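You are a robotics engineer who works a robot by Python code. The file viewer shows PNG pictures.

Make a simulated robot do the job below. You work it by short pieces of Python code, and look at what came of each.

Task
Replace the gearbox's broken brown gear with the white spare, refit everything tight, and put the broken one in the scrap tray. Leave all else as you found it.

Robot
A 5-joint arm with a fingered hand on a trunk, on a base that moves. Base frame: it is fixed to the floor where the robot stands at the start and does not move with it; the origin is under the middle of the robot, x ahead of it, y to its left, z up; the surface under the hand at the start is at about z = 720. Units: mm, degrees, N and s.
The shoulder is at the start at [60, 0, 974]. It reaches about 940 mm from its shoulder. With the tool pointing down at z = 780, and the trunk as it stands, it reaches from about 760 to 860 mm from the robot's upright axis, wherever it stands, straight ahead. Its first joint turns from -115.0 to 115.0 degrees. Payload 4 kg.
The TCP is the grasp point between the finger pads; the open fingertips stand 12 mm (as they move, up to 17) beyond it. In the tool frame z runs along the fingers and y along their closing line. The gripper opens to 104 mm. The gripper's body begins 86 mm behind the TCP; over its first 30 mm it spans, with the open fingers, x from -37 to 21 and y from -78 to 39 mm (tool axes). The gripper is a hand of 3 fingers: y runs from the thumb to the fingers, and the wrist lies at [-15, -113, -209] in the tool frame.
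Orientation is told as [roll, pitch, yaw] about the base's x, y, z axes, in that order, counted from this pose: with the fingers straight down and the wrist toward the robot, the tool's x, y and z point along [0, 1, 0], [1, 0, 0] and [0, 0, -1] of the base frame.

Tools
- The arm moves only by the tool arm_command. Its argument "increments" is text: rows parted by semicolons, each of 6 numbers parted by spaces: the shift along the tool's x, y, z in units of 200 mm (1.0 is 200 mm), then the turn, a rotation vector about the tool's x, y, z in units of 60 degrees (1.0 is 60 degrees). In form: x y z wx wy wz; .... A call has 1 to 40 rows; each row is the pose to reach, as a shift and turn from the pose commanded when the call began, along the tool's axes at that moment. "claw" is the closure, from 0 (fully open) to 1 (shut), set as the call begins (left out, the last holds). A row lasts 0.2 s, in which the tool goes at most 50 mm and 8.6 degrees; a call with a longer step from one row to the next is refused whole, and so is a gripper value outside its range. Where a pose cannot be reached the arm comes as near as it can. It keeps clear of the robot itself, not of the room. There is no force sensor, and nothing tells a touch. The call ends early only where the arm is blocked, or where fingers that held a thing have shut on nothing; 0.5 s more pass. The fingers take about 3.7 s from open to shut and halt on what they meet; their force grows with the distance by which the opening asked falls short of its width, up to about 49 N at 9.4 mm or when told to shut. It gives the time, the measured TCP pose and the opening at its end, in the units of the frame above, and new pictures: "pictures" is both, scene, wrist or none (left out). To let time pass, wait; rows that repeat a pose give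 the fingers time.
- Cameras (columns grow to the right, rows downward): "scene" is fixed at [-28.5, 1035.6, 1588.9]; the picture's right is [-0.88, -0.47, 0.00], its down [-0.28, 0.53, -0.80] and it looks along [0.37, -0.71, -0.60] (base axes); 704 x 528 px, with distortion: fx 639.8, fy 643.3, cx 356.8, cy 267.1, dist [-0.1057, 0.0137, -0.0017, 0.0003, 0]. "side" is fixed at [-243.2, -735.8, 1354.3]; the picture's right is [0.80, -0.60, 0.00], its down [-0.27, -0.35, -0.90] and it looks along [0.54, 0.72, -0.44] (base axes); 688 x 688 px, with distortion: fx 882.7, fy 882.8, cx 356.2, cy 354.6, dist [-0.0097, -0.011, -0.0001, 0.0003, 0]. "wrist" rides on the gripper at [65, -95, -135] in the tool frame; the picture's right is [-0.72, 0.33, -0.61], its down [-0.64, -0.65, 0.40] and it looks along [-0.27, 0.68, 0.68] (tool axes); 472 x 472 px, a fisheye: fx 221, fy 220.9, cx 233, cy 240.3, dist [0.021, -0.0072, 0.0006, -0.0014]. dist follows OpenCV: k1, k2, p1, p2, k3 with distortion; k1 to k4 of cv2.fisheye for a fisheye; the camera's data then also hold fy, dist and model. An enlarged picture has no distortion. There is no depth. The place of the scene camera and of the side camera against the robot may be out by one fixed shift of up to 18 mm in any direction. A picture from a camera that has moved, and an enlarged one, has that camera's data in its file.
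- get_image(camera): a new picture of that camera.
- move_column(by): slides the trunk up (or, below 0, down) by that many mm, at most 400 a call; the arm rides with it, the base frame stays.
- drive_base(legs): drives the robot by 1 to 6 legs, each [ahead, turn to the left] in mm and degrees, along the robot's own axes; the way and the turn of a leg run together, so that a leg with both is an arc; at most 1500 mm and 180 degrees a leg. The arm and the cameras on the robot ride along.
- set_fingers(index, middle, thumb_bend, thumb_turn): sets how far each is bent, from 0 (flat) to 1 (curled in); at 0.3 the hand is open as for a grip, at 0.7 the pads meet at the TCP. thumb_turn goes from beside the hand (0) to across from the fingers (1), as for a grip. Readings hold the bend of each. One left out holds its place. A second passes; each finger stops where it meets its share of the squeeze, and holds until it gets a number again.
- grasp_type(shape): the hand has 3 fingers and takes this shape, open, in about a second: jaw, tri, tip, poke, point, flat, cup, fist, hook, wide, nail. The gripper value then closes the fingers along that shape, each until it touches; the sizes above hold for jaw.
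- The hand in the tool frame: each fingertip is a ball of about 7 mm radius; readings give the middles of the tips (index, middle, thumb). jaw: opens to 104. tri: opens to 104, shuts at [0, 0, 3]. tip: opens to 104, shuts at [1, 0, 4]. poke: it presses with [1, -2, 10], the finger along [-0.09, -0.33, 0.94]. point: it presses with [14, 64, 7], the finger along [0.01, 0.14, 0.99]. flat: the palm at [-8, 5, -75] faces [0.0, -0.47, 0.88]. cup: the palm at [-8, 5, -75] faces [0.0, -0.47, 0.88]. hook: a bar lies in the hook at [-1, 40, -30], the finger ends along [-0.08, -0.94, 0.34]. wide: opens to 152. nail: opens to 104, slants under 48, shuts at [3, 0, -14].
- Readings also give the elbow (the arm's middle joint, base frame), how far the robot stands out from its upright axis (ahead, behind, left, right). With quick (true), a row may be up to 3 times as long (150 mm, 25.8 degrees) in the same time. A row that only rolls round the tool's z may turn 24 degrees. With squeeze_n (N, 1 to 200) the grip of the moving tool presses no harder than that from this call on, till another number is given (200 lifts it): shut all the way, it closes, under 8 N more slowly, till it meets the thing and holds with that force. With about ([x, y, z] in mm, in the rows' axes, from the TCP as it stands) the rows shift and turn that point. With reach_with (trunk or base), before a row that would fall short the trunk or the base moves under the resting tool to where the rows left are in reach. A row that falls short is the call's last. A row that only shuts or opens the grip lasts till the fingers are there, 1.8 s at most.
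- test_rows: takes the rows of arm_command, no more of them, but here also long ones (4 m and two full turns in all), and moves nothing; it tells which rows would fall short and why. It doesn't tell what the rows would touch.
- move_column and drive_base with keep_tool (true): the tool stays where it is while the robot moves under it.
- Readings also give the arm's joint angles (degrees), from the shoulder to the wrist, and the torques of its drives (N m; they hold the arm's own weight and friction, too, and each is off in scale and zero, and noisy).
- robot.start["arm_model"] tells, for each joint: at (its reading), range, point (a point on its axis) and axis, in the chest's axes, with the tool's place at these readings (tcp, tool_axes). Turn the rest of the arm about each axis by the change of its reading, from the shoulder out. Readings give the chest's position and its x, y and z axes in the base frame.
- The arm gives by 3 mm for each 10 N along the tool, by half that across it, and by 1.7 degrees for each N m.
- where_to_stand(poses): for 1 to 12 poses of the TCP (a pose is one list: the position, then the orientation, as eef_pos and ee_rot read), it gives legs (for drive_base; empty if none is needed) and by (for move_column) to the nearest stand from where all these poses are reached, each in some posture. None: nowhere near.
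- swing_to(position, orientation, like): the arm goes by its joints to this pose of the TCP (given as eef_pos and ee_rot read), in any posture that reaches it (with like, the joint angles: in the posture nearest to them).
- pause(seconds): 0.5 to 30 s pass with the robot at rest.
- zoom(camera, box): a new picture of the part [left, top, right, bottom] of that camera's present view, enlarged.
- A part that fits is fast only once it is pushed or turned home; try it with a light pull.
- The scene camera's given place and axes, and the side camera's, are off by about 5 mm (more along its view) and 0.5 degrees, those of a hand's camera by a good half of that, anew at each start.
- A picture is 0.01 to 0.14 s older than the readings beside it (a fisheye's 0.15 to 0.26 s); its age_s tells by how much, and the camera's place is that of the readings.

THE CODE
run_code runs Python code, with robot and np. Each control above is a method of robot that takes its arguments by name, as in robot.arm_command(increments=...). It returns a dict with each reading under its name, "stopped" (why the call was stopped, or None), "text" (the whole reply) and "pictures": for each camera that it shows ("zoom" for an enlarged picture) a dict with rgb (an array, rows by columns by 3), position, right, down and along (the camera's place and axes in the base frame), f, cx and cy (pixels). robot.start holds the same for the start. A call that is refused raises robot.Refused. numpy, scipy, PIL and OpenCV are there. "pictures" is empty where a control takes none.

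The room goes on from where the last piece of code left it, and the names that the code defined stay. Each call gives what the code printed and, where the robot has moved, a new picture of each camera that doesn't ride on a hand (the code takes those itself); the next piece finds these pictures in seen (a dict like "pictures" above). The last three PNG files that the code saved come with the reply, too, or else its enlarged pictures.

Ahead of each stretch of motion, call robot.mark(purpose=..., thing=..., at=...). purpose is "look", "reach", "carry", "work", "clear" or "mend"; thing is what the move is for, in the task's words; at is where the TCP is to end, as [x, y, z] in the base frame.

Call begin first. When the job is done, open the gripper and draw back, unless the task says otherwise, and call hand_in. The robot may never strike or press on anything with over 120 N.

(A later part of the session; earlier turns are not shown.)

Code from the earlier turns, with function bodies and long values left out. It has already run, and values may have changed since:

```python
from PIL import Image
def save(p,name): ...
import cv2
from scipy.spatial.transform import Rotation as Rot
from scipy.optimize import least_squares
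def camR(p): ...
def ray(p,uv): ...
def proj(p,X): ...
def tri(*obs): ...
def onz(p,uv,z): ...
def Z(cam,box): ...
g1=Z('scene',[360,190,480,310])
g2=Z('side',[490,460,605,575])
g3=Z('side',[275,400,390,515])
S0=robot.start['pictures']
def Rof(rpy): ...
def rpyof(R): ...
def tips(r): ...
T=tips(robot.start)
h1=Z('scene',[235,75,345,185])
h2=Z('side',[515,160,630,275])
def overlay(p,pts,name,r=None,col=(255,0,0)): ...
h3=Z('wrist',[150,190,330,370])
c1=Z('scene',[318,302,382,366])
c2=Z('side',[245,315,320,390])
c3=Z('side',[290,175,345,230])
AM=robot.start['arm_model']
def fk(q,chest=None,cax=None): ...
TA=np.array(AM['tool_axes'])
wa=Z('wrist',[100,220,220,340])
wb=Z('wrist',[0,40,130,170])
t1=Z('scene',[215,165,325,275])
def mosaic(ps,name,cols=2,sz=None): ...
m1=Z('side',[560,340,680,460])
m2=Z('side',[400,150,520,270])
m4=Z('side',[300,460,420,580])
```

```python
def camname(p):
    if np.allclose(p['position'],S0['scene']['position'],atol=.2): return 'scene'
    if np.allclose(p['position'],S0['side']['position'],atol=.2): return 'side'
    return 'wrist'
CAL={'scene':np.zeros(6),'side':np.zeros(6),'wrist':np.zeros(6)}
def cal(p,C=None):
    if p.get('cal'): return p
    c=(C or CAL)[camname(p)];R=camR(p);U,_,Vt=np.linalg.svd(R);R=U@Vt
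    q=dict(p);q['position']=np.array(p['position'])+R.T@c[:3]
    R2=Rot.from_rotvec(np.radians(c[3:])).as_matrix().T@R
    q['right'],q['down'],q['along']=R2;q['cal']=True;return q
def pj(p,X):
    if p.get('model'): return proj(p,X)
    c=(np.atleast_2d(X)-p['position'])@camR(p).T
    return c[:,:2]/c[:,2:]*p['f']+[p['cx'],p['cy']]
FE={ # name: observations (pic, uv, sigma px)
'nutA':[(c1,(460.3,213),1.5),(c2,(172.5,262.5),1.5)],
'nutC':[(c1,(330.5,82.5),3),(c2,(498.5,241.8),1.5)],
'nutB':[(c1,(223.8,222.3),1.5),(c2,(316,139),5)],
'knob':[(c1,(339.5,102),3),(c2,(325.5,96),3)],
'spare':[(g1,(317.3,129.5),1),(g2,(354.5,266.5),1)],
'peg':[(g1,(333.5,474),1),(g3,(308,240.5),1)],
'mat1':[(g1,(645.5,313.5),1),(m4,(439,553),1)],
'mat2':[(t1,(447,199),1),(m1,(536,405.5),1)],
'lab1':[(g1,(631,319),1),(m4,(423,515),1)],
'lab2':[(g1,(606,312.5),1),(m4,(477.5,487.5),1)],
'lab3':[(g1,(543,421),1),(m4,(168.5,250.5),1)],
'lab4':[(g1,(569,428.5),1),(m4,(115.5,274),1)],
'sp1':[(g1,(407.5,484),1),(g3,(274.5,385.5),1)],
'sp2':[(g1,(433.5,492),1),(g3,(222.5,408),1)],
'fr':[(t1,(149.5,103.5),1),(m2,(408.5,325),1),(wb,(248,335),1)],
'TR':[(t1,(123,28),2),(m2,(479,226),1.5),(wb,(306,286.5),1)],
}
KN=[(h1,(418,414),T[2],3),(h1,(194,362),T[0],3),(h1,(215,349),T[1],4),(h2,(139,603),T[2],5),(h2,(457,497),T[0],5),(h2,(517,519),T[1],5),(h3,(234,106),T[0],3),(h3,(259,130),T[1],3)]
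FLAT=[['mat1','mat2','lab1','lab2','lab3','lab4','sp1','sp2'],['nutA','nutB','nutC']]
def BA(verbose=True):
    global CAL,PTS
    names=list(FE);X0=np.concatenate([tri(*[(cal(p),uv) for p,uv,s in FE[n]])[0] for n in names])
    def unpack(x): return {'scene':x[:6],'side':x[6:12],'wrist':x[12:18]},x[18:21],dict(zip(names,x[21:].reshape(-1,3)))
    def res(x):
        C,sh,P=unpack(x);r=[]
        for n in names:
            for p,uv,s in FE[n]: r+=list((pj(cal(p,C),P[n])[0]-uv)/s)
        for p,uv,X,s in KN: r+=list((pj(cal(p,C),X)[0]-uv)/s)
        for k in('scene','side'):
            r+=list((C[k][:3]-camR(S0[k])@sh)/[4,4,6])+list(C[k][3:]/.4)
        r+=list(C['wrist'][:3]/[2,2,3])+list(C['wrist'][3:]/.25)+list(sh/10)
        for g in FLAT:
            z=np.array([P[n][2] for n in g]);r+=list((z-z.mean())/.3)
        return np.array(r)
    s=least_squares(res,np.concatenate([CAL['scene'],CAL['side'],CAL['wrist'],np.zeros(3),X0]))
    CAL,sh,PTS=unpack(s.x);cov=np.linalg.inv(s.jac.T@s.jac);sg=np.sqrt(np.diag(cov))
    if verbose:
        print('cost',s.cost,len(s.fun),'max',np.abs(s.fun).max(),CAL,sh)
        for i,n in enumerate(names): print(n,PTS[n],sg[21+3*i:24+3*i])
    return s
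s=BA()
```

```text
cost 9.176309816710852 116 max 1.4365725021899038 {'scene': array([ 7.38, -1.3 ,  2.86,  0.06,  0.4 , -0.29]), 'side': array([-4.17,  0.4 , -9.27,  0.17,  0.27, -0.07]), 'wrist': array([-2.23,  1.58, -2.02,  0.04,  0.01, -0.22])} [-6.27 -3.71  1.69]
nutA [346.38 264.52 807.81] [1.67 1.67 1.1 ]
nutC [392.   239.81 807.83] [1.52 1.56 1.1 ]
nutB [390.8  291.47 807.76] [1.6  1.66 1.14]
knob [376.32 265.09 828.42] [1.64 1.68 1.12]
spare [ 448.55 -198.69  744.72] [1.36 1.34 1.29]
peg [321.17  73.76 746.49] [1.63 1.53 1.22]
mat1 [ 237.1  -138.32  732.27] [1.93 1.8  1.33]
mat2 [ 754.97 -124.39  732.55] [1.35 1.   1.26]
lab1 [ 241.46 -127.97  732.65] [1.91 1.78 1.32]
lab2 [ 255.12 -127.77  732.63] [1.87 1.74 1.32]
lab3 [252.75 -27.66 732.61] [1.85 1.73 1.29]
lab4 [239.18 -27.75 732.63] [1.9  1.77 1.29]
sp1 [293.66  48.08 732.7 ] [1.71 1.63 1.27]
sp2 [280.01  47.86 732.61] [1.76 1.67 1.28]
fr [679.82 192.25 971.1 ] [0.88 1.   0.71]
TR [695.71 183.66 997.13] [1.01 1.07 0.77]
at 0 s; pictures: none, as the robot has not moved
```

```python
import time
AX=np.array([0,.6018,.7987]);AX/=np.linalg.norm(AX);WR=np.array([-15.16,-113.46,-209.27])
last=robot.start
def Jxy(r=None):
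    r=r or last;return (np.array(r['chest position'])+np.array(r['chest axes']).T@[60,-.1,0])
J=Jxy()
def Rz(a): return Rot.from_euler('z',a,degrees=True).as_matrix()
def Rloc(psi,sl=0,flip=False):
    # closing line y at yaw psi from the arm plane, raised by sl on the finger side; roll axis in the plane
    ps,s=np.radians([psi,sl]);y=np.array([np.cos(ps)*np.cos(s),np.sin(ps)*np.cos(s),np.sin(s)])
    if flip: y[:2]*=-1
    m=np.hypot(y[0],y[2]);g=np.arctan2(-y[2],y[0]);d=np.arccos(AX[1]/m)
    p=g-d if flip else g+d
    a=np.array([np.cos(p),0,-np.sin(p)]);z=(a-AX[1]*y)/AX[2];return np.array([np.cross(y,z),y,z]).T
def pose(G,psi=0,sl=0,flip=False,g=(0,0,0),Jp=None):
    # tool point g put at world point G
    Jp=J if Jp is None else Jp
    G=np.array(G,float);Rl=Rloc(psi,sl,flip);d=G[:2]-Jp[:2]
    th=np.degrees(np.arctan2(d[1],d[0])+np.arcsin((Rl@(WR-g))[1]/np.linalg.norm(d)))
    R=Rz(th)@Rl;return G-R@np.array(g,float),R
def ik(P,R,q0=None,r=None):
    r=r or last;idx=[0,1,3,5,6];q0=np.array(q0 if q0 is not None else r['joint angles'],float)
    def f(x):
        q=np.zeros(7);q[idx]=x;p,Rq=fk(q,np.array(r['chest position']),r['chest axes'])
        return np.r_[p-P,200*Rot.from_matrix(R.T@Rq).as_rotvec()]
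    s=least_squares(f,q0[idx]);q=np.zeros(7);q[idx]=s.x;return q,np.abs(s.fun).max()
Pc=np.array(robot.start['eef_pos']);Rc=Rof(robot.start['ee_rot'])
def rows(poses):
    return '; '.join(' '.join('%.6f'%v for v in np.r_[Rc.T@(P-Pc)/200,np.degrees(Rot.from_matrix(Rc.T@R).as_rotvec())/60]) for P,R in poses)
for a in (20,-20,5,-5,2,-2):
    print(a,robot.test_rows(increments='0 0 0 0 0 %f'%(a/60))['text'])
for psi in (0,-45,30,45):
    P,R=pose([392,240,803],psi);print(psi,rpyof(R),ik(P,R),robot.test_rows(increments=rows([(P,R)]))['text'])
P,R=pose([391,291,803],-30,flip=True);print(rpyof(R),ik(P,R,[-40,30,0,100,0,80,140]))
```

```text
20 would fall short: row 1 (row 1: the arm can't take that pose from this posture; short by 2.0 mm and 18.0 degrees; no clear posture reaches the last pose from here; it does with the tool turned by [14.0, 6.0, 0.0] degrees about the base axes; with reach_with the robot looks for a place from which the rows are in reach)
fingertips at the last pose, as now bent (base frame): [[740.0, -11.0, 951.0], [735.0, -28.0, 950.0], [628.0, 24.0, 951.0]]
-20 would fall short: row 1 (row 1: the arm can't take that pose from this posture; short by 2.0 mm and 18.0 degrees; no clear posture reaches the last pose from here; it does with the tool turned by [-14.0, -5.0, 0.0] degrees about the base axes; with reach_with the robot looks for a place from which the rows are in reach)
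fingertips at the last pose, as now bent (base frame): [[736.0, 28.0, 950.0], [743.0, 13.0, 950.0], [628.0, -16.0, 952.0]]
5 would fall short: row 1 (row 1: the arm can't take that pose from this posture; short by 2.0 mm and 3.0 degrees; no clear posture reaches the last pose from here; with reach_with the robot looks for a place from which the rows are in reach)
fingertips at the last pose, as now bent (base frame): [[742.0, 4.0, 951.0], [741.0, -13.0, 950.0], [625.0, 9.0, 952.0]]
-5 would fall short: row 1 (row 1: the arm can't take that pose from this posture; short by 2.0 mm and 3.0 degrees; no clear posture reaches the last pose from here; with reach_with the robot looks for a place from which the rows are in reach)
fingertips at the last pose, as now bent (base frame): [[741.0, 14.0, 951.0], [743.0, -3.0, 950.0], [625.0, -1.0, 952.0]]
2 every row is in reach
fingertips at the last pose, as now bent (base frame): [[742.0, 7.0, 951.0], [742.0, -10.0, 950.0], [625.0, 6.0, 952.0]]
-2 every row is in reach
fingertips at the last pose, as now bent (base frame): [[741.0, 11.0, 951.0], [743.0, -6.0, 950.0], [625.0, 2.0, 952.0]]
0 [ 0.   0.  33.8] (array([-33.81,   8.8 ,   0.  , 141.84,   0.  ,  -7.63,   0.  ]), np.float64(0.006942180520073505)) would fall short: row 1 (row 1: the arm can't take that pose from this posture; short by 279.0 mm and 25.0 degrees; another posture of the arm reaches the last pose; with reach_with the robot looks for a place from which the rows are in reach)
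fingertips at the last pose, as now bent (base frame): [[437.0, 277.0, 800.0], [447.0, 264.0, 799.0], [343.0, 207.0, 802.0]]
-45 [ 48.89  -0.   -14.45] (array([-30.55,  19.51,   0.  , 156.83,   0.  , -54.67,  62.3 ]), np.float64(0.009014706031774646)) would fall short: row 1 (row 1: the arm can't take that pose from this posture; short by 370.0 mm and 49.0 degrees; the last pose is in reach with the trunk moved by 150.0 mm; with reach_with the robot looks for a place from which the rows are in reach)
fingertips at the last pose, as now bent (base frame): [[450.0, 231.0, 806.0], [448.0, 221.0, 793.0], [335.0, 256.0, 802.0]]
30 [-25.79   0.    67.37] (array([-37.37,   8.6 ,   0.  , 146.31,   0.  , -18.92, -38.76]), np.float64(0.010004280739360974)) would fall short: row 1 (row 1: the arm can't take that pose from this posture; short by 301.0 mm and 55.0 degrees; another posture of the arm reaches the last pose; with reach_with the robot looks for a place from which the rows are in reach)
fingertips at the last pose, as now bent (base frame): [[410.0, 295.0, 798.0], [425.0, 290.0, 805.0], [370.0, 185.0, 802.0]]
45 [-48.89   0.    84.32] (array([-39.32,  14.24,   0.  , 154.84,   0.  , -47.4 , -62.29]), np.float64(0.019327334259364684)) would fall short: row 1 (row 1: the arm can't take that pose from this posture; short by 212.0 mm and 51.0 degrees; the last pose is in reach with the trunk moved by 150.0 mm; with reach_with the robot looks for a place from which the rows are in reach)
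fingertips at the last pose, as now bent (base frame): [[396.0, 298.0, 797.0], [408.0, 298.0, 809.0], [388.0, 181.0, 802.0]]
[  25.79    0.   -164.19] (array([-45.8 ,  49.43,   0.  ,  77.06,   0.  ,  97.53, 218.75]), np.float64(0.011327049071247472))
at 0 s; pictures: scene, side
```

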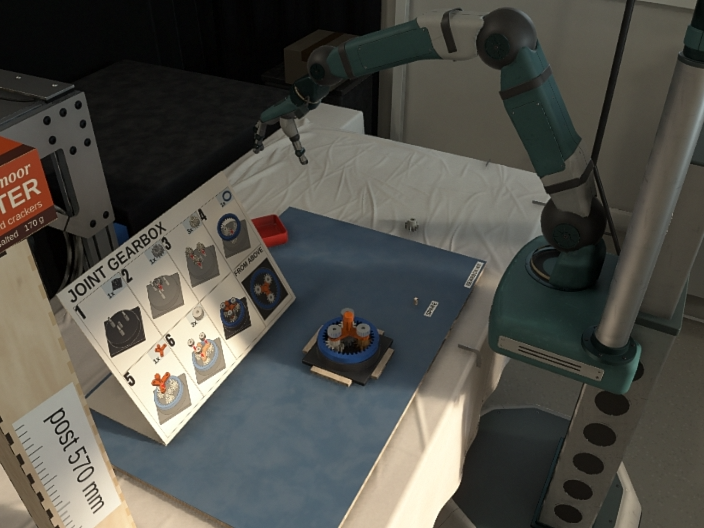

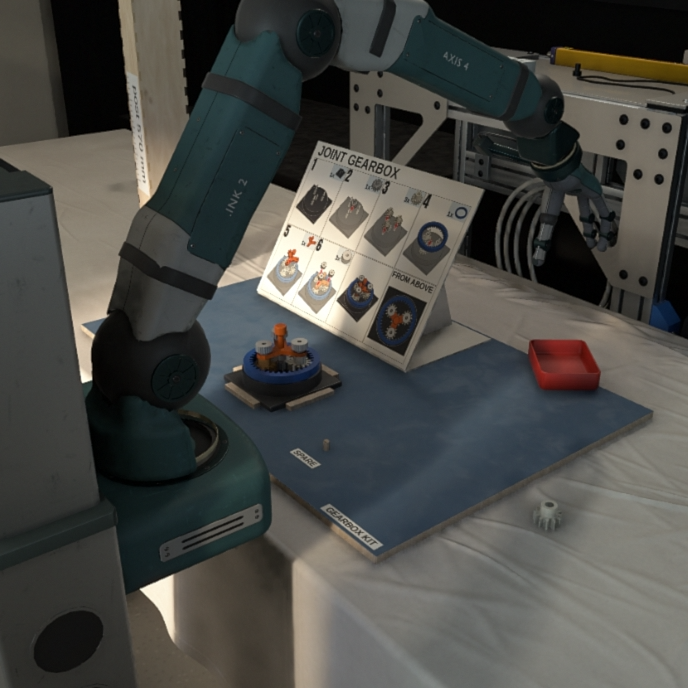

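```python
def topview(p,c,z,half=25,res=12,gain=1.0):
    p=cal(p);n=int(2*half*res);a=(np.arange(n)-n/2+.5)/res
    X,Y=np.meshgrid(c[0]+a,c[1]-a)   # x to the right, y up
    uv=pj(p,np.c_[X.ravel(),Y.ravel(),np.full(n*n,z)]).astype(np.float32).reshape(n,n,2)
    im=cv2.remap(p['rgb'],uv[...,0],uv[...,1],cv2.INTER_CUBIC)
    return np.clip(im*float(gain),0,255).astype(np.uint8)
def deco(im,res,radii=(),ph=None,N=12,r0=14,r1=21,c=(0,0)):
    im=im.copy();n=im.shape[0];cx,cy=n/2-.5+c[0]*res,n/2-.5-c[1]*res
    f=lambda x,y:(int(round((cx+x*res)*16)),int(round((cy-y*res)*16)))
    for r in radii: cv2.circle(im,f(0,0),int(r*res*16),(0,255,0),1,cv2.LINE_AA,4)
    if ph is not None:
        for k in range(N):
            t=np.radians(ph+360/N*k);cv2.line(im,f(r0*np.cos(t),r0*np.sin(t)),f(r1*np.cos(t),r1*np.sin(t)),(255,0,0),1,cv2.LINE_AA,4)
    return im
SP=PTS['spare'];NA,NB,NC=PTS['nutA'],PTS['nutB'],PTS['nutC'];CEN=(NA+NB+NC)/3
print(CEN,[ (np.linalg.norm(n-CEN),np.degrees(np.arctan2(*(n-CEN)[[1,0]]))) for n in(NA,NB,NC)])
g1b=Z('scene',[380,195,440,255])
mosaic([deco(topview(g2,SP,SP[2]-12,gain=1.8),12,[17.5],0),deco(topview(g1b,SP,SP[2]-12,gain=1.8),12,[17.5],0)],'a.png')
for p,nm in((c1,'b.png'),(c2,'c.png')):
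    im=topview(p,CEN,774,half=58,res=8,gain=1.7)
    im=deco(im,8,[17.5,55],0)
    for n in(NA,NB,NC): im=deco(im,8,[17.5],0,c=(n-CEN)[:2])
    Image.fromarray(im).save(nm)
```

```text
[376.4  265.27 807.8 ] [(np.float64(30.024240779190457), np.float64(-178.57112630532316)), (np.float64(29.903337746706693), np.float64(61.196206382837666)), (np.float64(29.8585341669706), np.float64(-58.486260705420776))]
at 0 s; pictures: a.png, b.png, c.png
```

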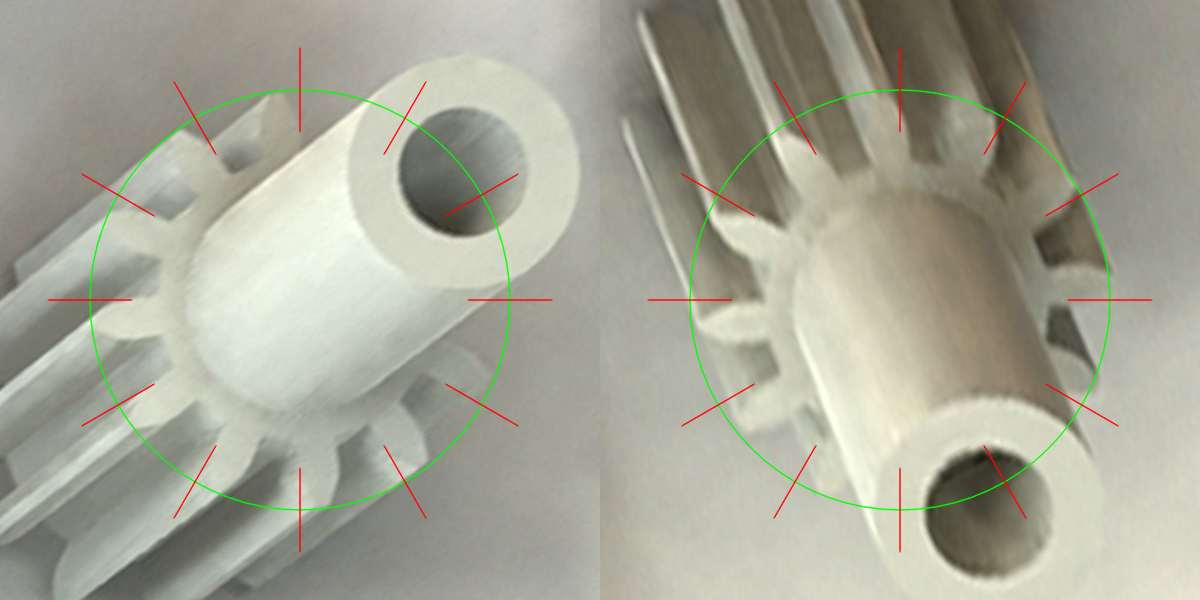

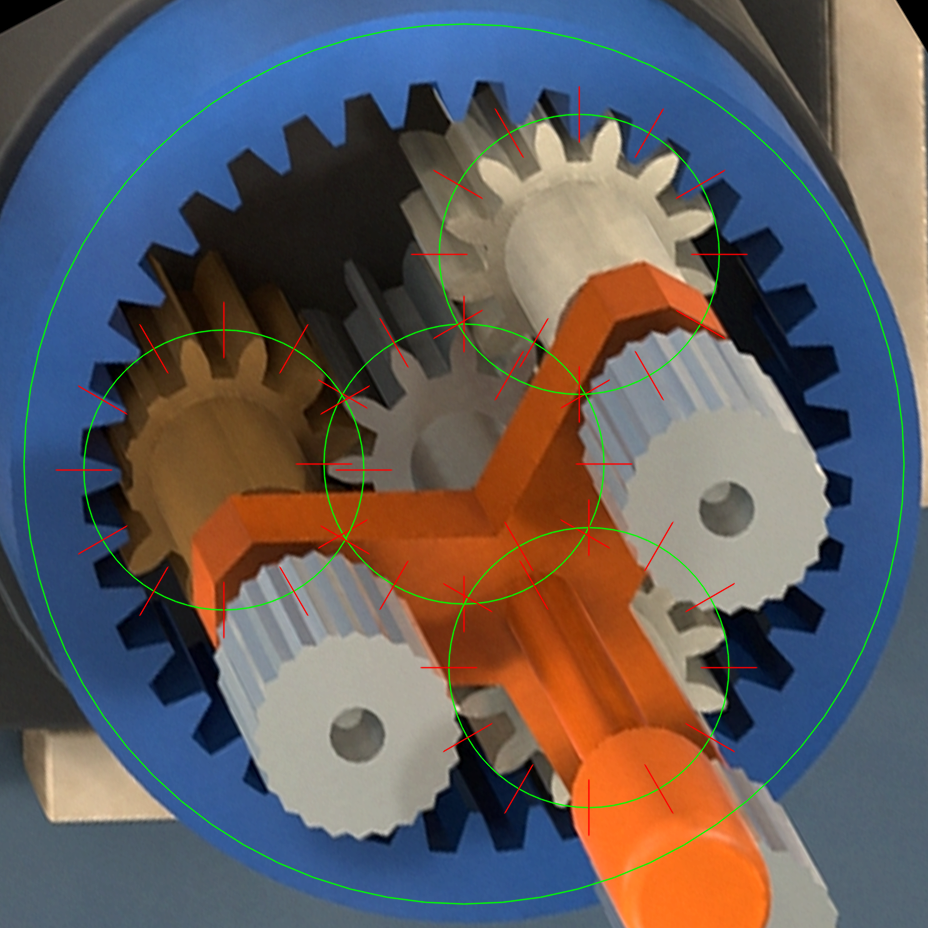

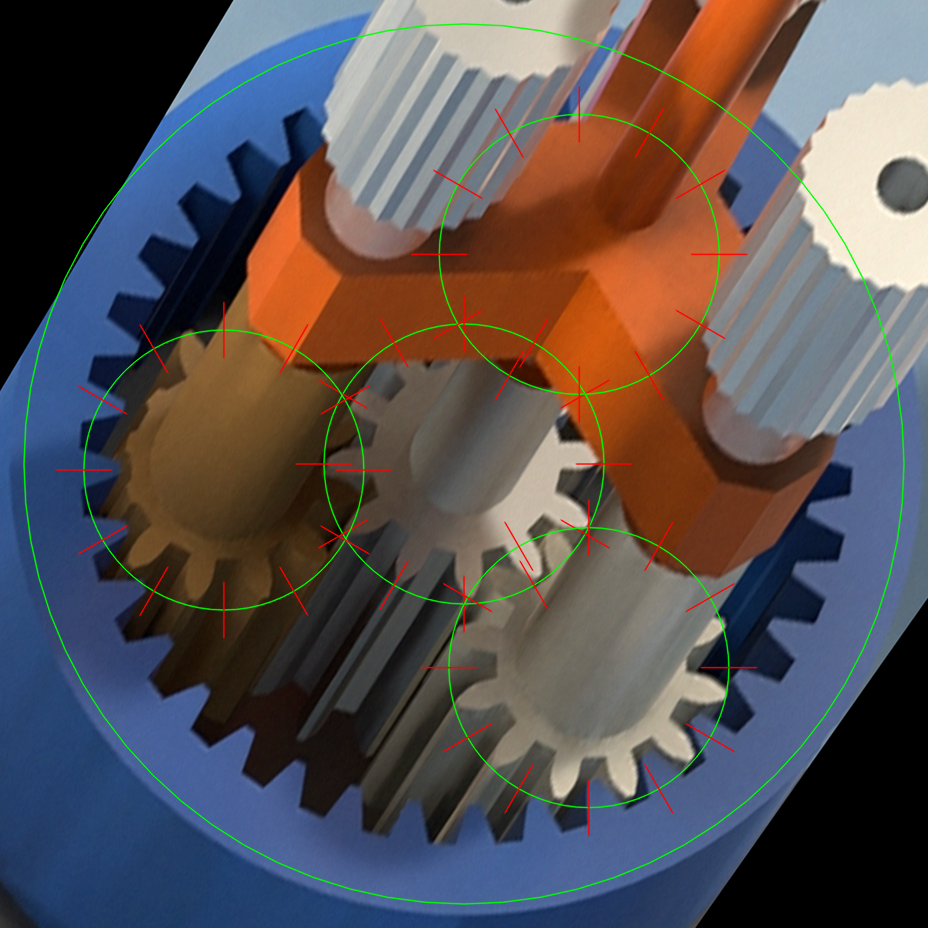

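```python
for uv in [(703,527),(703,400),(703,300),(703,260),(640,500),(480,415),(470,500)]:
    print(uv,onz(cal(S0['scene']),uv,0))
f1=Z('scene',[440,264,704,528]);im=np.clip(f1['rgb']*2.0,0,255).astype(np.uint8);Image.fromarray(im).save('a.png')
for bx in (-280,-300,-320,-340):
    Jp=J+[bx,0,0]
    for psi in (0,12):
        ya=rpyof(pose(NA,psi,Jp=Jp)[1])[2];ys=rpyof(pose(SP,psi,Jp=Jp)[1])[2];print(bx,psi,ya,ys,ya-ys)
```

```text
(703, 527) [-475.27 -237.03    0.  ]
(703, 400) [-432.33 -738.77    0.  ]
(703, 300) [ -392.01 -1305.17     0.  ]
(703, 260) [ -373.16 -1600.08     0.  ]
(640, 500) [-295.74 -248.71    0.  ]
(480, 415) [ 223.66 -338.28    0.  ]
(470, 500) [145.61 -30.87   0.  ]
-280 0 23.673712810774724 -17.8174613449426 41.491174155717324
-280 12 36.56546609525863 -5.018273654916791 41.58373975017542
-300 0 22.957524921237603 -17.327501802073566 40.28502672331117
-300 12 35.824050953037954 -4.549744703426442 40.373795656464395
-320 0 22.28105848602919 -16.86308434448751 39.1441428305167
-320 12 35.12361084517019 -4.105682784060786 39.22929362923098
-340 0 21.64128642208545 -16.42231315288022 38.06359957496567
-340 12 34.46103890482739 -3.6842676347091463 38.145306539536534
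at 0 s; pictures: a.png
```

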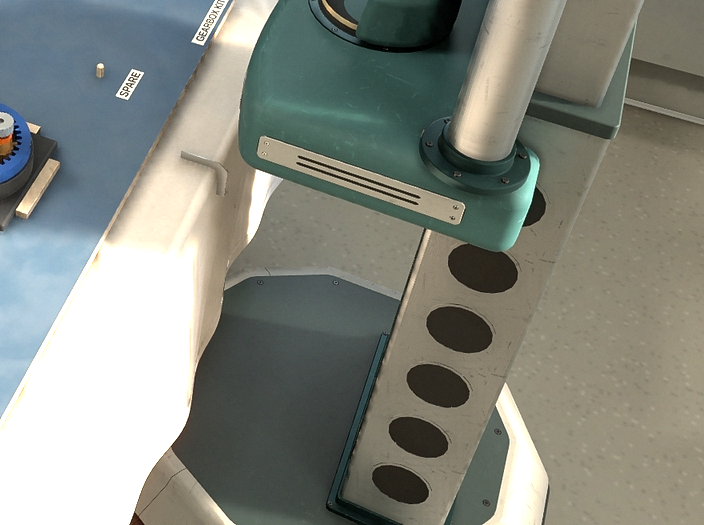

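```python
robot.mark(purpose='reach',thing='gearbox nut',at=[392,240,803])
r=robot.drive_base(legs=[[-320,0]]);print(r['text'])
r=robot.grasp_type(shape='tip');print(r['text']);last=r;J=Jxy()
def zat(cam,X,mm=120):
    p=cal(S0[cam]) if cam!='wrist' else cal(robot.get_image(camera='wrist')['pictures']['wrist'])
    u=proj(p,X)[0];d=np.linalg.norm(np.array(X)-p['position']);h=max(mm/2*p['f']/d,8)
    H,W=p['rgb'].shape[:2]
    return Z(cam,[max(u[0]-h,0),max(u[1]-h,0),min(u[0]+h,W),min(u[1]+h,H)])
def draw(p,pts,r=None,gain=1.5,col=(255,0,0),im=None):
    p=cal(p);im=np.clip(p['rgb']*float(gain),0,255).astype(np.uint8) if im is None else im
    for X in pts:
        u=pj(p,X)[0];d=(np.array(X)-p['position'])@p['along']
        cv2.drawMarker(im,tuple(int(round(a)) for a in u),col,cv2.MARKER_CROSS,8,1)
        if r: cv2.circle(im,tuple(int(round(a*16)) for a in u),int(16*r*p['f']/d),col,1,cv2.LINE_AA,4)
    return im
T=tips(last);P=np.array(last['eef_pos'])
k1=zat('scene',P+[0,0,30],170);k2=zat('side',P+[0,0,30],170)
Image.fromarray(draw(k1,T,7)).save('a.png');Image.fromarray(draw(k2,T,7)).save('b.png')
```

```text
clock: 2.4
eef_pos: [361.1, 5.3, 953.4]
ee_rot: [-0.5, 0.0, -0.1]
grip_width: 103.9
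shape: jaw
bend: [0.3, 0.3, 0.3, 0.97]
fingertips: [[6.5, 57.8, 2.8], [-10.3, 59.6, 4.4], [0.7, -59.2, 1.9]]
joint angles: [1.0, 23.6, 0.0, 89.9, 0.0, 29.5, -0.8]
joint torques: [-0.02, -17.09, -0.45, -6.8, -0.16, -0.81, 0.35]
elbow: [-92.9, -2.9, 1265.9]
trunk travel left (down, up): [-487.0, 503.0]
robot x, y, heading: [-317.6, -0.2, 0.4]
stands out: [759.0, 286.0, 326.0, 326.0]
chest position: [-320.6, -0.6, 973.7]
chest axes: [[1.0, 0.0033, 0.0002], [-0.0033, 1.0, -0.0001], [-0.0002, 0.0001, 1.0]]
clock: 3.3
eef_pos: [361.5, 5.2, 953.2]
ee_rot: [-0.5, 0.0, -0.1]
grip_width: 102.9
shape: tip
bend: [0.31, 0.92, 0.3, 0.97]
fingertips: [[0.6, 56.9, 2.6], [-9.6, -4.0, -44.5], [0.7, -59.2, 1.9]]
joint angles: [1.0, 23.6, 0.0, 89.9, 0.0, 29.5, -0.8]
joint torques: [0.1, -16.61, -0.6, -6.49, -0.13, -0.75, 0.31]
elbow: [-92.9, -2.9, 1265.9]
trunk travel left (down, up): [-487.0, 503.0]
robot x, y, heading: [-317.4, -0.2, 0.4]
stands out: [750.0, 286.0, 326.0, 326.0]
chest position: [-320.2, -0.6, 973.7]
chest axes: [[1.0, 0.0032, 0.0], [-0.0032, 1.0, -0.0001], [0.0, 0.0001, 1.0]]
at 3 s; pictures: scene, side, a.png, b.png
```

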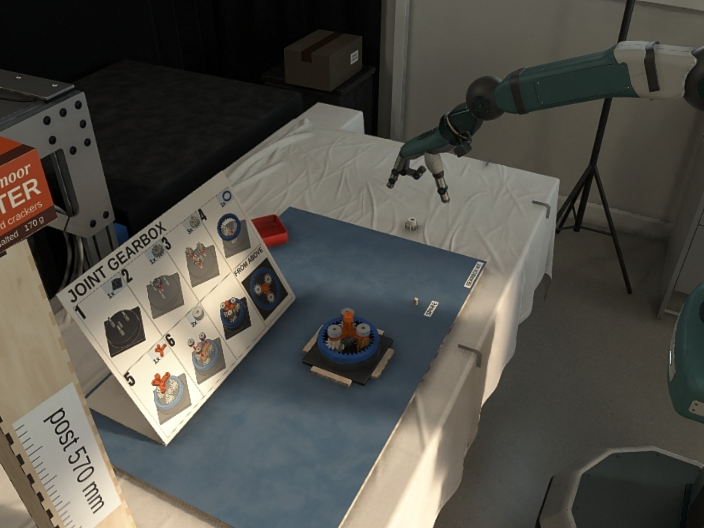

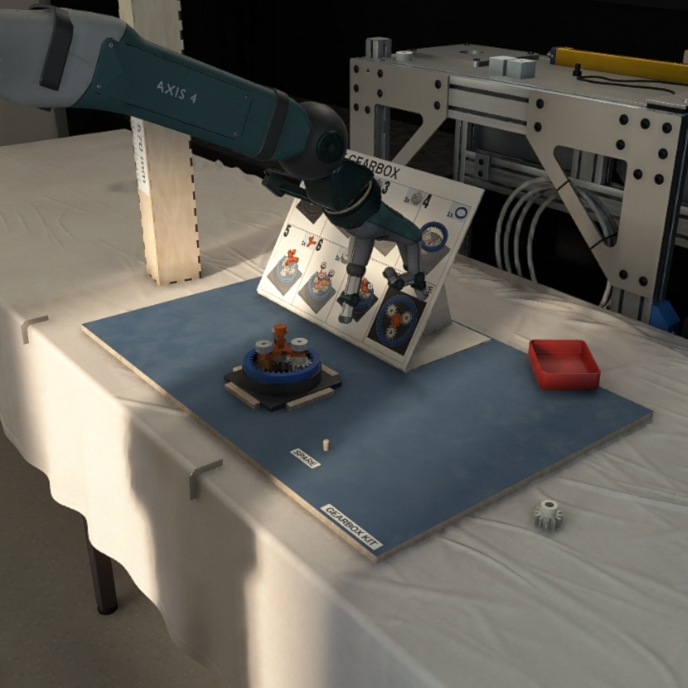

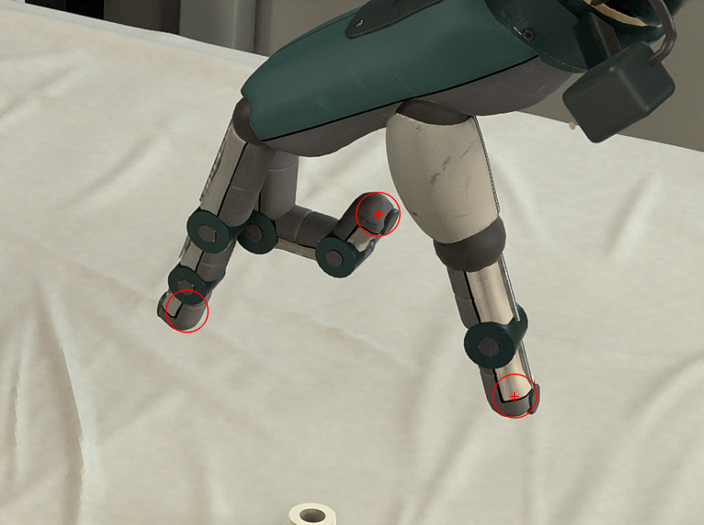

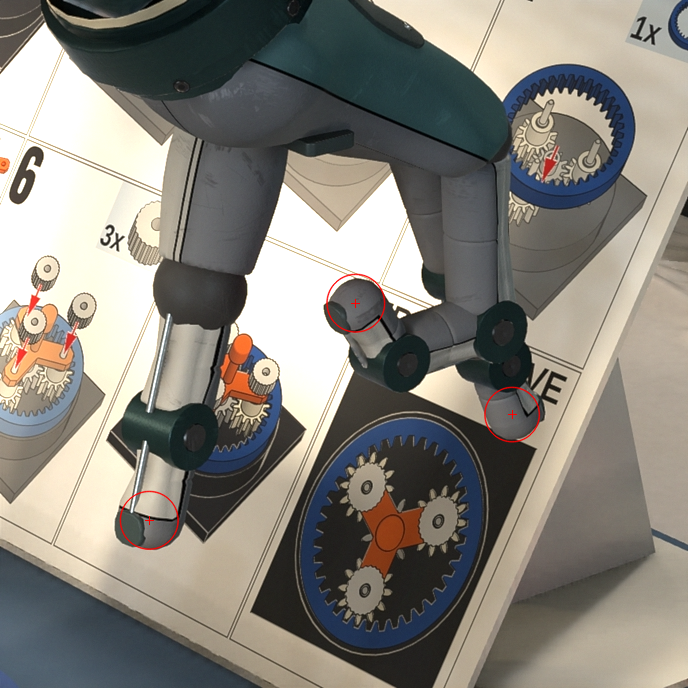

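```python
Pc=np.array(last['eef_pos']);Rc=Rof(last['ee_rot'])
GP=np.array([0.7,0,5.0])   # pinch point in the tool frame
LOG=[]
cur=np.r_[Pc+Rc@GP,0.67,0]   # G(3), psi, sl
def st2pose(s): return pose(s[:3],s[3],s[4],g=GP)
def send(states,claw=None,sq=None,test=True,quiet=False):
    global Pc,Rc,last,cur
    ps=[st2pose(s) for s in states];inc=rows(ps);kw={}
    if claw is not None: kw['claw']=float(claw)
    if sq is not None: kw['squeeze_n']=sq
    if test:
        t=robot.test_rows(increments=inc)['text']
        assert t.startswith('every row'),t
    r=robot.arm_command(increments=inc,**kw)
    Pc,Rc=ps[-1];last=r;cur=np.array(states[-1],float)
    eP=np.array(r['eef_pos'])-Pc;eR=np.degrees(Rot.from_matrix(Rof(r['ee_rot'])@Rc.T).as_rotvec())
    LOG.append(dict(s=cur.copy(),P=Pc,R=Rc,r={k:v for k,v in r.items() if k not in('pictures','text')}))
    if not quiet or r['stopped']: print('t',r['clock'],'s',cur,'eP',eP,'eR',eR,'w',r['grip_width'],'tips',r['fingertips'][0],r['fingertips'][2],'tq',[r['joint torques'][i] for i in(0,1,3,5,6)],r['stopped'])
    assert not r['stopped'],r['text']
    return r
def dense(way,start=None,rad=15):
    # polyline through way points with rounded corners
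    W=[np.array(cur if start is None else start,float)]+[np.r_[w,np.zeros(5-len(w))] for w in way];pts=[W[0]]
    for i in range(1,len(W)):
        if i<len(W)-1 and rad>0:
            la=max(np.linalg.norm((W[i]-W[i-1])[:3]),1e-6);lb=max(np.linalg.norm((W[i+1]-W[i])[:3]),1e-6)
            a=W[i]+(W[i-1]-W[i])*min(.5,rad/la);b=W[i]+(W[i+1]-W[i])*min(.5,rad/lb)
            pts+=list(np.linspace(pts[-1],a,25)[1:])
            pts+=[(1-t)**2*a+2*t*(1-t)*W[i]+t*t*b for t in np.linspace(0,1,13)[1:]]
        else: pts+=list(np.linspace(pts[-1],W[i],25)[1:])
    return np.array(pts)
def timed(D,v=35,w=7,nmin=1,ease=True):
    ps=[st2pose(s) for s in D]
    c=[max(np.linalg.norm(b[0]-a[0])/v,np.degrees(Rot.from_matrix(a[1].T@b[1]).magnitude())/w,1e-9) for a,b in zip(ps[:-1],ps[1:])]
    c=np.r_[0,np.cumsum(c)];L=c[-1]
    n=max(nmin,int(np.ceil(L)))
    while True:
        k=np.arange(n);sp=np.minimum(1,np.minimum((k+1)/3,(n-k)/3.5)) if ease else np.ones(n)
        if sp.sum()>=L-1e-6: break
        n+=1
    u=np.cumsum(sp)/sp.sum()*L
    return np.array([np.interp(u,c,D[:,j]) for j in range(5)]).T
def go(*way,claw=None,sq=None,v=35,w=7,rad=15,nmin=1,ease=True,**k):
    return send(timed(dense(way,rad=rad),v,w,nmin,ease),claw,sq,**k)
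ZN=802.8
go([NC[0],NC[1]-10,860,-30],[NC[0],NC[1],835,-30],claw=0.65,rad=25)
def look(X=None,mm=130,wrist=True,marks=True):
    global k1,k2,k3
    T=tips(last)[[0,2]];X=T.mean(0) if X is None else np.array(X,float)
    k1=zat('scene',X,mm);k2=zat('side',X,mm)
    Image.fromarray(draw(k1,T if marks else [],7)).save('a.png');Image.fromarray(draw(k2,T if marks else [],7)).save('b.png')
    if wrist:
        k3=zat('wrist',X,mm);Image.fromarray(cv2.resize(draw(k3,T if marks else [],7),None,fx=2,fy=2,interpolation=cv2.INTER_CUBIC)).save('c.png')
look([NC[0],NC[1],830],140);print(last['text'])
```

```text
t 5.7 s [392.   239.81 835.   -30.     0.  ] eP [ 1.52  0.93 -0.5 ] eR [ 0.16  0.17 -0.13] w 35.6 tips [0.1, 25.2, 4.1] [-1.3, -26.3, 2.9] tq [0.06, -19.9, -6.11, -0.92, 0.33] None
clock: 5.7
eef_pos: [392.9, 238.0, 838.7]
ee_rot: [25.9, 0.2, -12.9]
grip_width: 35.6
shape: tip
bend: [0.55, 0.93, 0.56, 1.0]
fingertips: [[0.1, 25.2, 4.1], [-9.1, -4.0, -47.2], [-1.3, -26.3, 2.9]]
joint angles: [-17.0, 39.3, 0.0, 89.3, 0.0, 7.5, 39.0]
joint torques: [0.06, -19.9, -0.44, -6.11, -0.15, -0.92, 0.33]
elbow: [-29.5, 74.8, 1213.8]
joints allow a turn about the tool's z of: [0.0, 0.0]
trunk travel left (down, up): [-487.0, 503.0]
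robot x, y, heading: [-317.5, -0.2, 0.4]
stands out: [762.0, 286.0, 326.0, 326.0]
chest position: [-320.2, -0.5, 973.7]
chest axes: [[1.0, 0.0032, -0.0001], [-0.0032, 1.0, -0.0002], [0.0001, 0.0002, 1.0]]
at 6 s; pictures: scene, side, a.png, b.png, c.png
```

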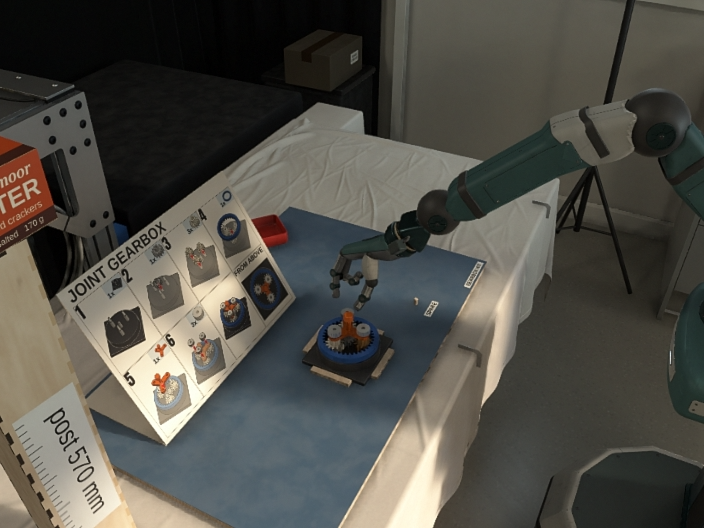

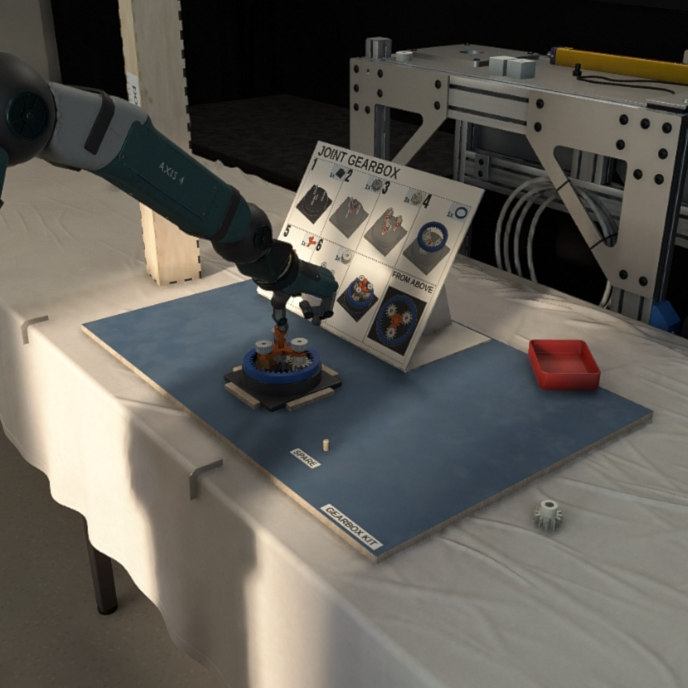

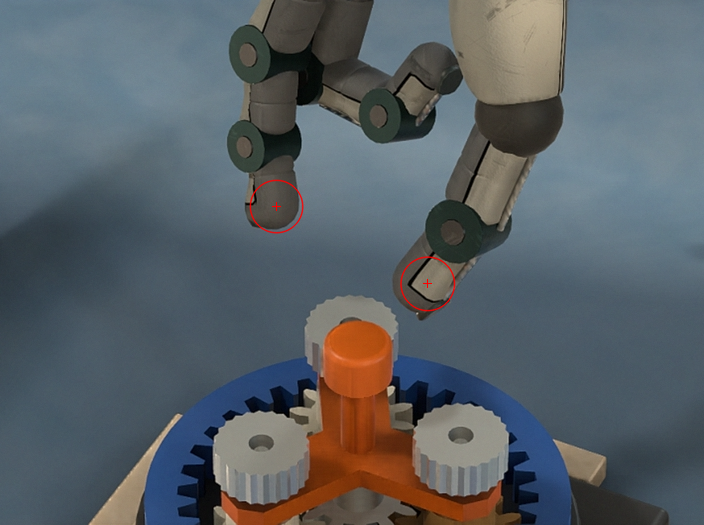

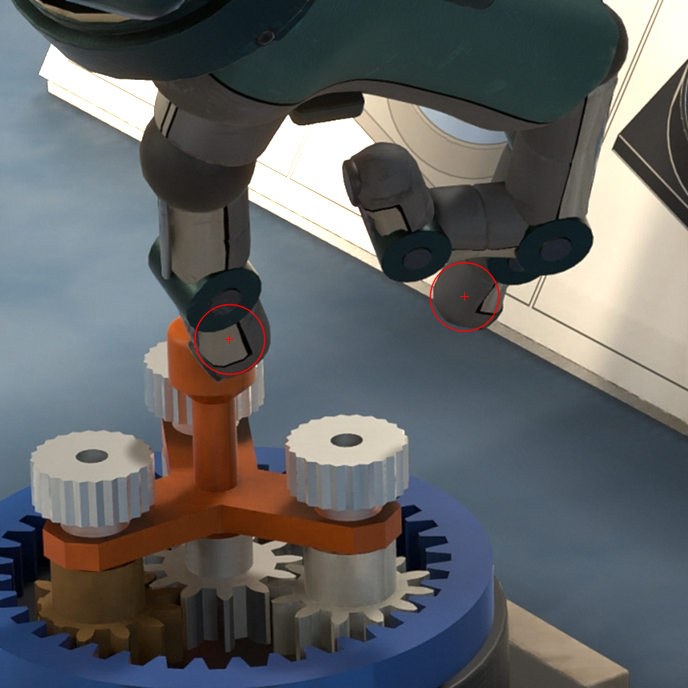

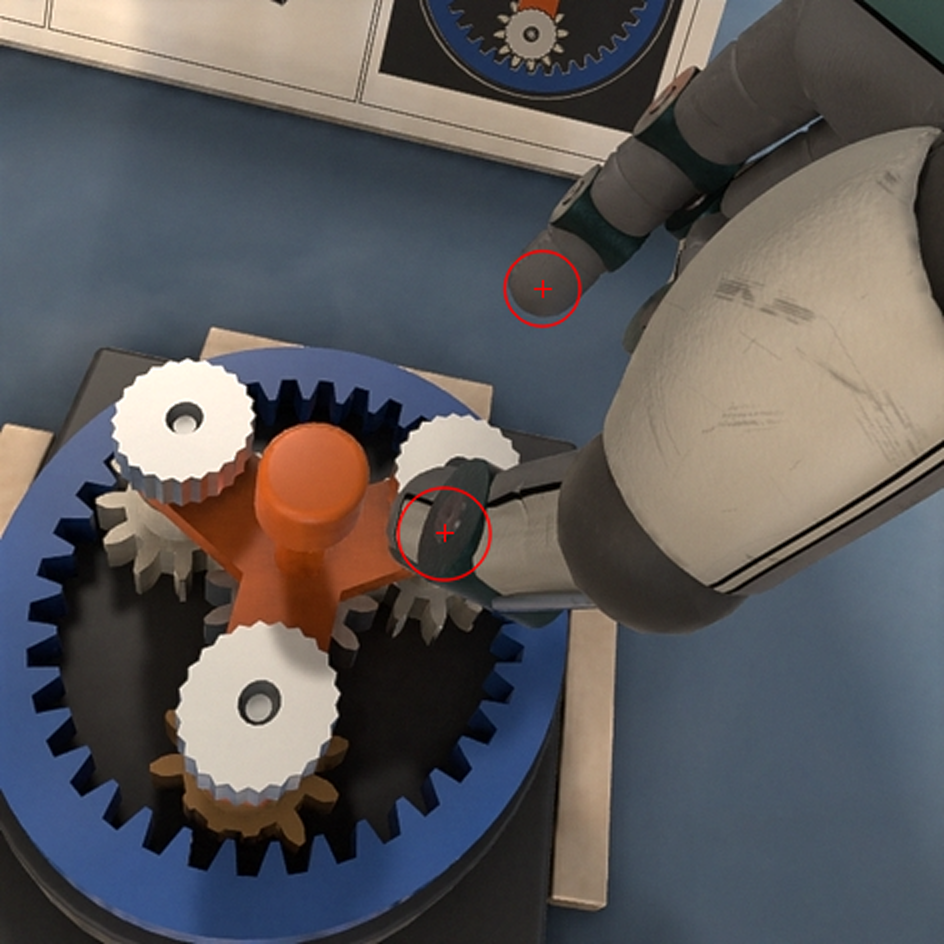

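```python
w2=lambda u,v:((u+.5)/2-.5,(v+.5)/2-.5)
H1=(k1,k2,k3,last)
FE['nutA'].append((k3,w2(259.5,702.5),1.2));FE['nutB'].append((k3,w2(184.5,418),1.2));FE['knob'].append((k3,w2(314,468),2))
FE['i1']=[(k1,(274,204),1.5),(k2,(463,295),2),(k3,w2(544,281),1.5)]
FE['t1']=[(k1,(422,283),2),(k2,(233,339),3)]
T=tips(last)
KN+=[(k1,(274,204),T[0],4),(k2,(463,295),T[0],5),(k3,w2(544,281),T[0],3),(k1,(422,283),T[2],4),(k2,(233,339),T[2],5)]
s=BA()
Pm=np.array(last['eef_pos']);Rm=Rof(last['ee_rot'])
tl=lambda X:Rm.T@(X-Pm)
print('index',tl(PTS['i1']),'thumb',tl(PTS['t1']))
for n,o in {'iDIP+':[(k1,(243,147)),(k3,w2(572,194))],'iPIP+':[(k1,(247,55)),(k3,w2(665,100))],'tIP+':[(k1,(452,232)),(k3,w2(452,517))],'tMCP':[(k1,(519,113)),(k2,(196,153))],'mtip':[(k1,(435,67)),(k2,(385,178))]}.items():
    X,e=tri(*[(cal(p),uv) for p,uv in o]);print(n,tl(X),e)
def on_tool_x(p,uv,x):
    o,d=ray(cal(p),uv);o=tl(o);d=Rm.T@d;return o+d*(x-o[0])/d[0]
print('mDIP-',on_tool_x(k2,(418,258),-18),'mDIP+',on_tool_x(k1,(378,116),-2),'mPIP-',on_tool_x(k2,(556,250),-21),'tIP-',on_tool_x(k2,(224,301),-10))
```

```text
cost 12.841141956727624 142 max 1.4388375035952663 {'scene': array([ 8.95, -0.86,  1.96,  0.07,  0.35, -0.29]), 'side': array([ -4.44,  -0.04, -10.78,   0.14,   0.27,  -0.07]), 'wrist': array([-2.03,  2.22, -2.3 ,  0.04, -0.04, -0.15])} [-7.45 -3.98  2.16]
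nutA [345.8 264.6 807.8] [0.55 0.58 0.57]
nutC [391.48 239.82 807.82] [0.61 0.7  0.59]
nutB [389.98 291.6  807.73] [0.59 0.58 0.61]
knob [375.79 265.39 828.39] [0.64 0.66 0.7 ]
spare [ 448.28 -198.94  744.56] [1.03 0.9  0.84]
peg [320.65  73.73 746.41] [0.64 0.79 0.63]
mat1 [ 236.6  -138.45  732.12] [0.92 1.17 0.76]
mat2 [ 754.94 -124.66  732.38] [1.13 0.83 0.69]
lab1 [ 240.95 -128.1   732.51] [0.91 1.15 0.76]
lab2 [ 254.64 -127.91  732.49] [0.9  1.12 0.75]
lab3 [252.22 -27.71 732.48] [0.77 1.03 0.71]
lab4 [238.63 -27.8  732.51] [0.78 1.05 0.71]
sp1 [293.13  48.05 732.58] [0.68 0.87 0.67]
sp2 [279.47  47.84 732.49] [0.69 0.89 0.67]
fr [679.51 192.13 971.17] [0.6  0.67 0.53]
TR [695.42 183.49 997.21] [0.78 0.81 0.61]
i1 [417.66 234.35 835.5 ] [0.57 0.56 0.59]
t1 [367.92 244.32 835.31] [0.67 0.77 0.71]
index [ 0.41 24.96  3.66] thumb [ -1.   -25.75   3.39]
iDIP+ [ 8.46 34.58 -9.53] [0.0, 0.0]
iPIP+ [ 11.49  40.14 -34.43] [0.36, 0.36]
tIP+ [  7.63 -34.55 -16.61] [0.28, 0.28]
tMCP [  1.9  -39.66 -51.77] [0.09, 0.09]
mtip [ -9.4   -4.03 -48.38] [0.06, 0.06]
mDIP- [-18.     2.24 -32.88] mDIP+ [ -2.     3.53 -31.48] mPIP- [-21.    30.76 -31.72] tIP- [-10.   -33.9  -20.04]
at 6 s; pictures: none, as the robot has not moved
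```

```python
SP=PTS['spare'];NA,NB,NC=PTS['nutA'],PTS['nutB'],PTS['nutC'];CEN=(NA+NB+NC)/3
GP=np.array([-0.35,0,3.6])
def rebase(rot=True):
    global Pc,Rc,cur
    Pc=np.array(last['eef_pos'])
    if rot: Rc=Rof(last['ee_rot'])
    cur[:3]=Pc+Rc@GP
rebase()
BS=[318,296,382,360];BD=[245,310,320,385]
def gb(show=True,gain=1.4):
    global e1,e2
    e1=Z('scene',BS);e2=Z('side',BD)
    if show:
        Image.fromarray(draw(e1,[],gain=gain)).save('a.png');Image.fromarray(draw(e2,[],gain=gain)).save('b.png')
    return e1,e2
REF0=gb(False);REFW=(Z('scene',[295,285,405,395]),Z('side',[215,300,345,430]))
robot.mark(purpose='reach',thing='gearbox nut',at=[391.5,238.2,806])
go([NC[0],NC[1],ZN,-30],v=12)
look([NC[0],NC[1],805],90)
```

```text
t 7.1 s [391.48 239.82 802.8  -30.     0.  ] eP [-0.81 -1.    0.11] eR [-0.11 -0.08  0.25] w 35.6 tips [0.1, 25.2, 4.1] [-1.3, -26.3, 2.9] tq [0.07, -19.57, -5.85, -0.98, 0.36] None
at 7 s; pictures: scene, side, a.png, b.png, c.png
```

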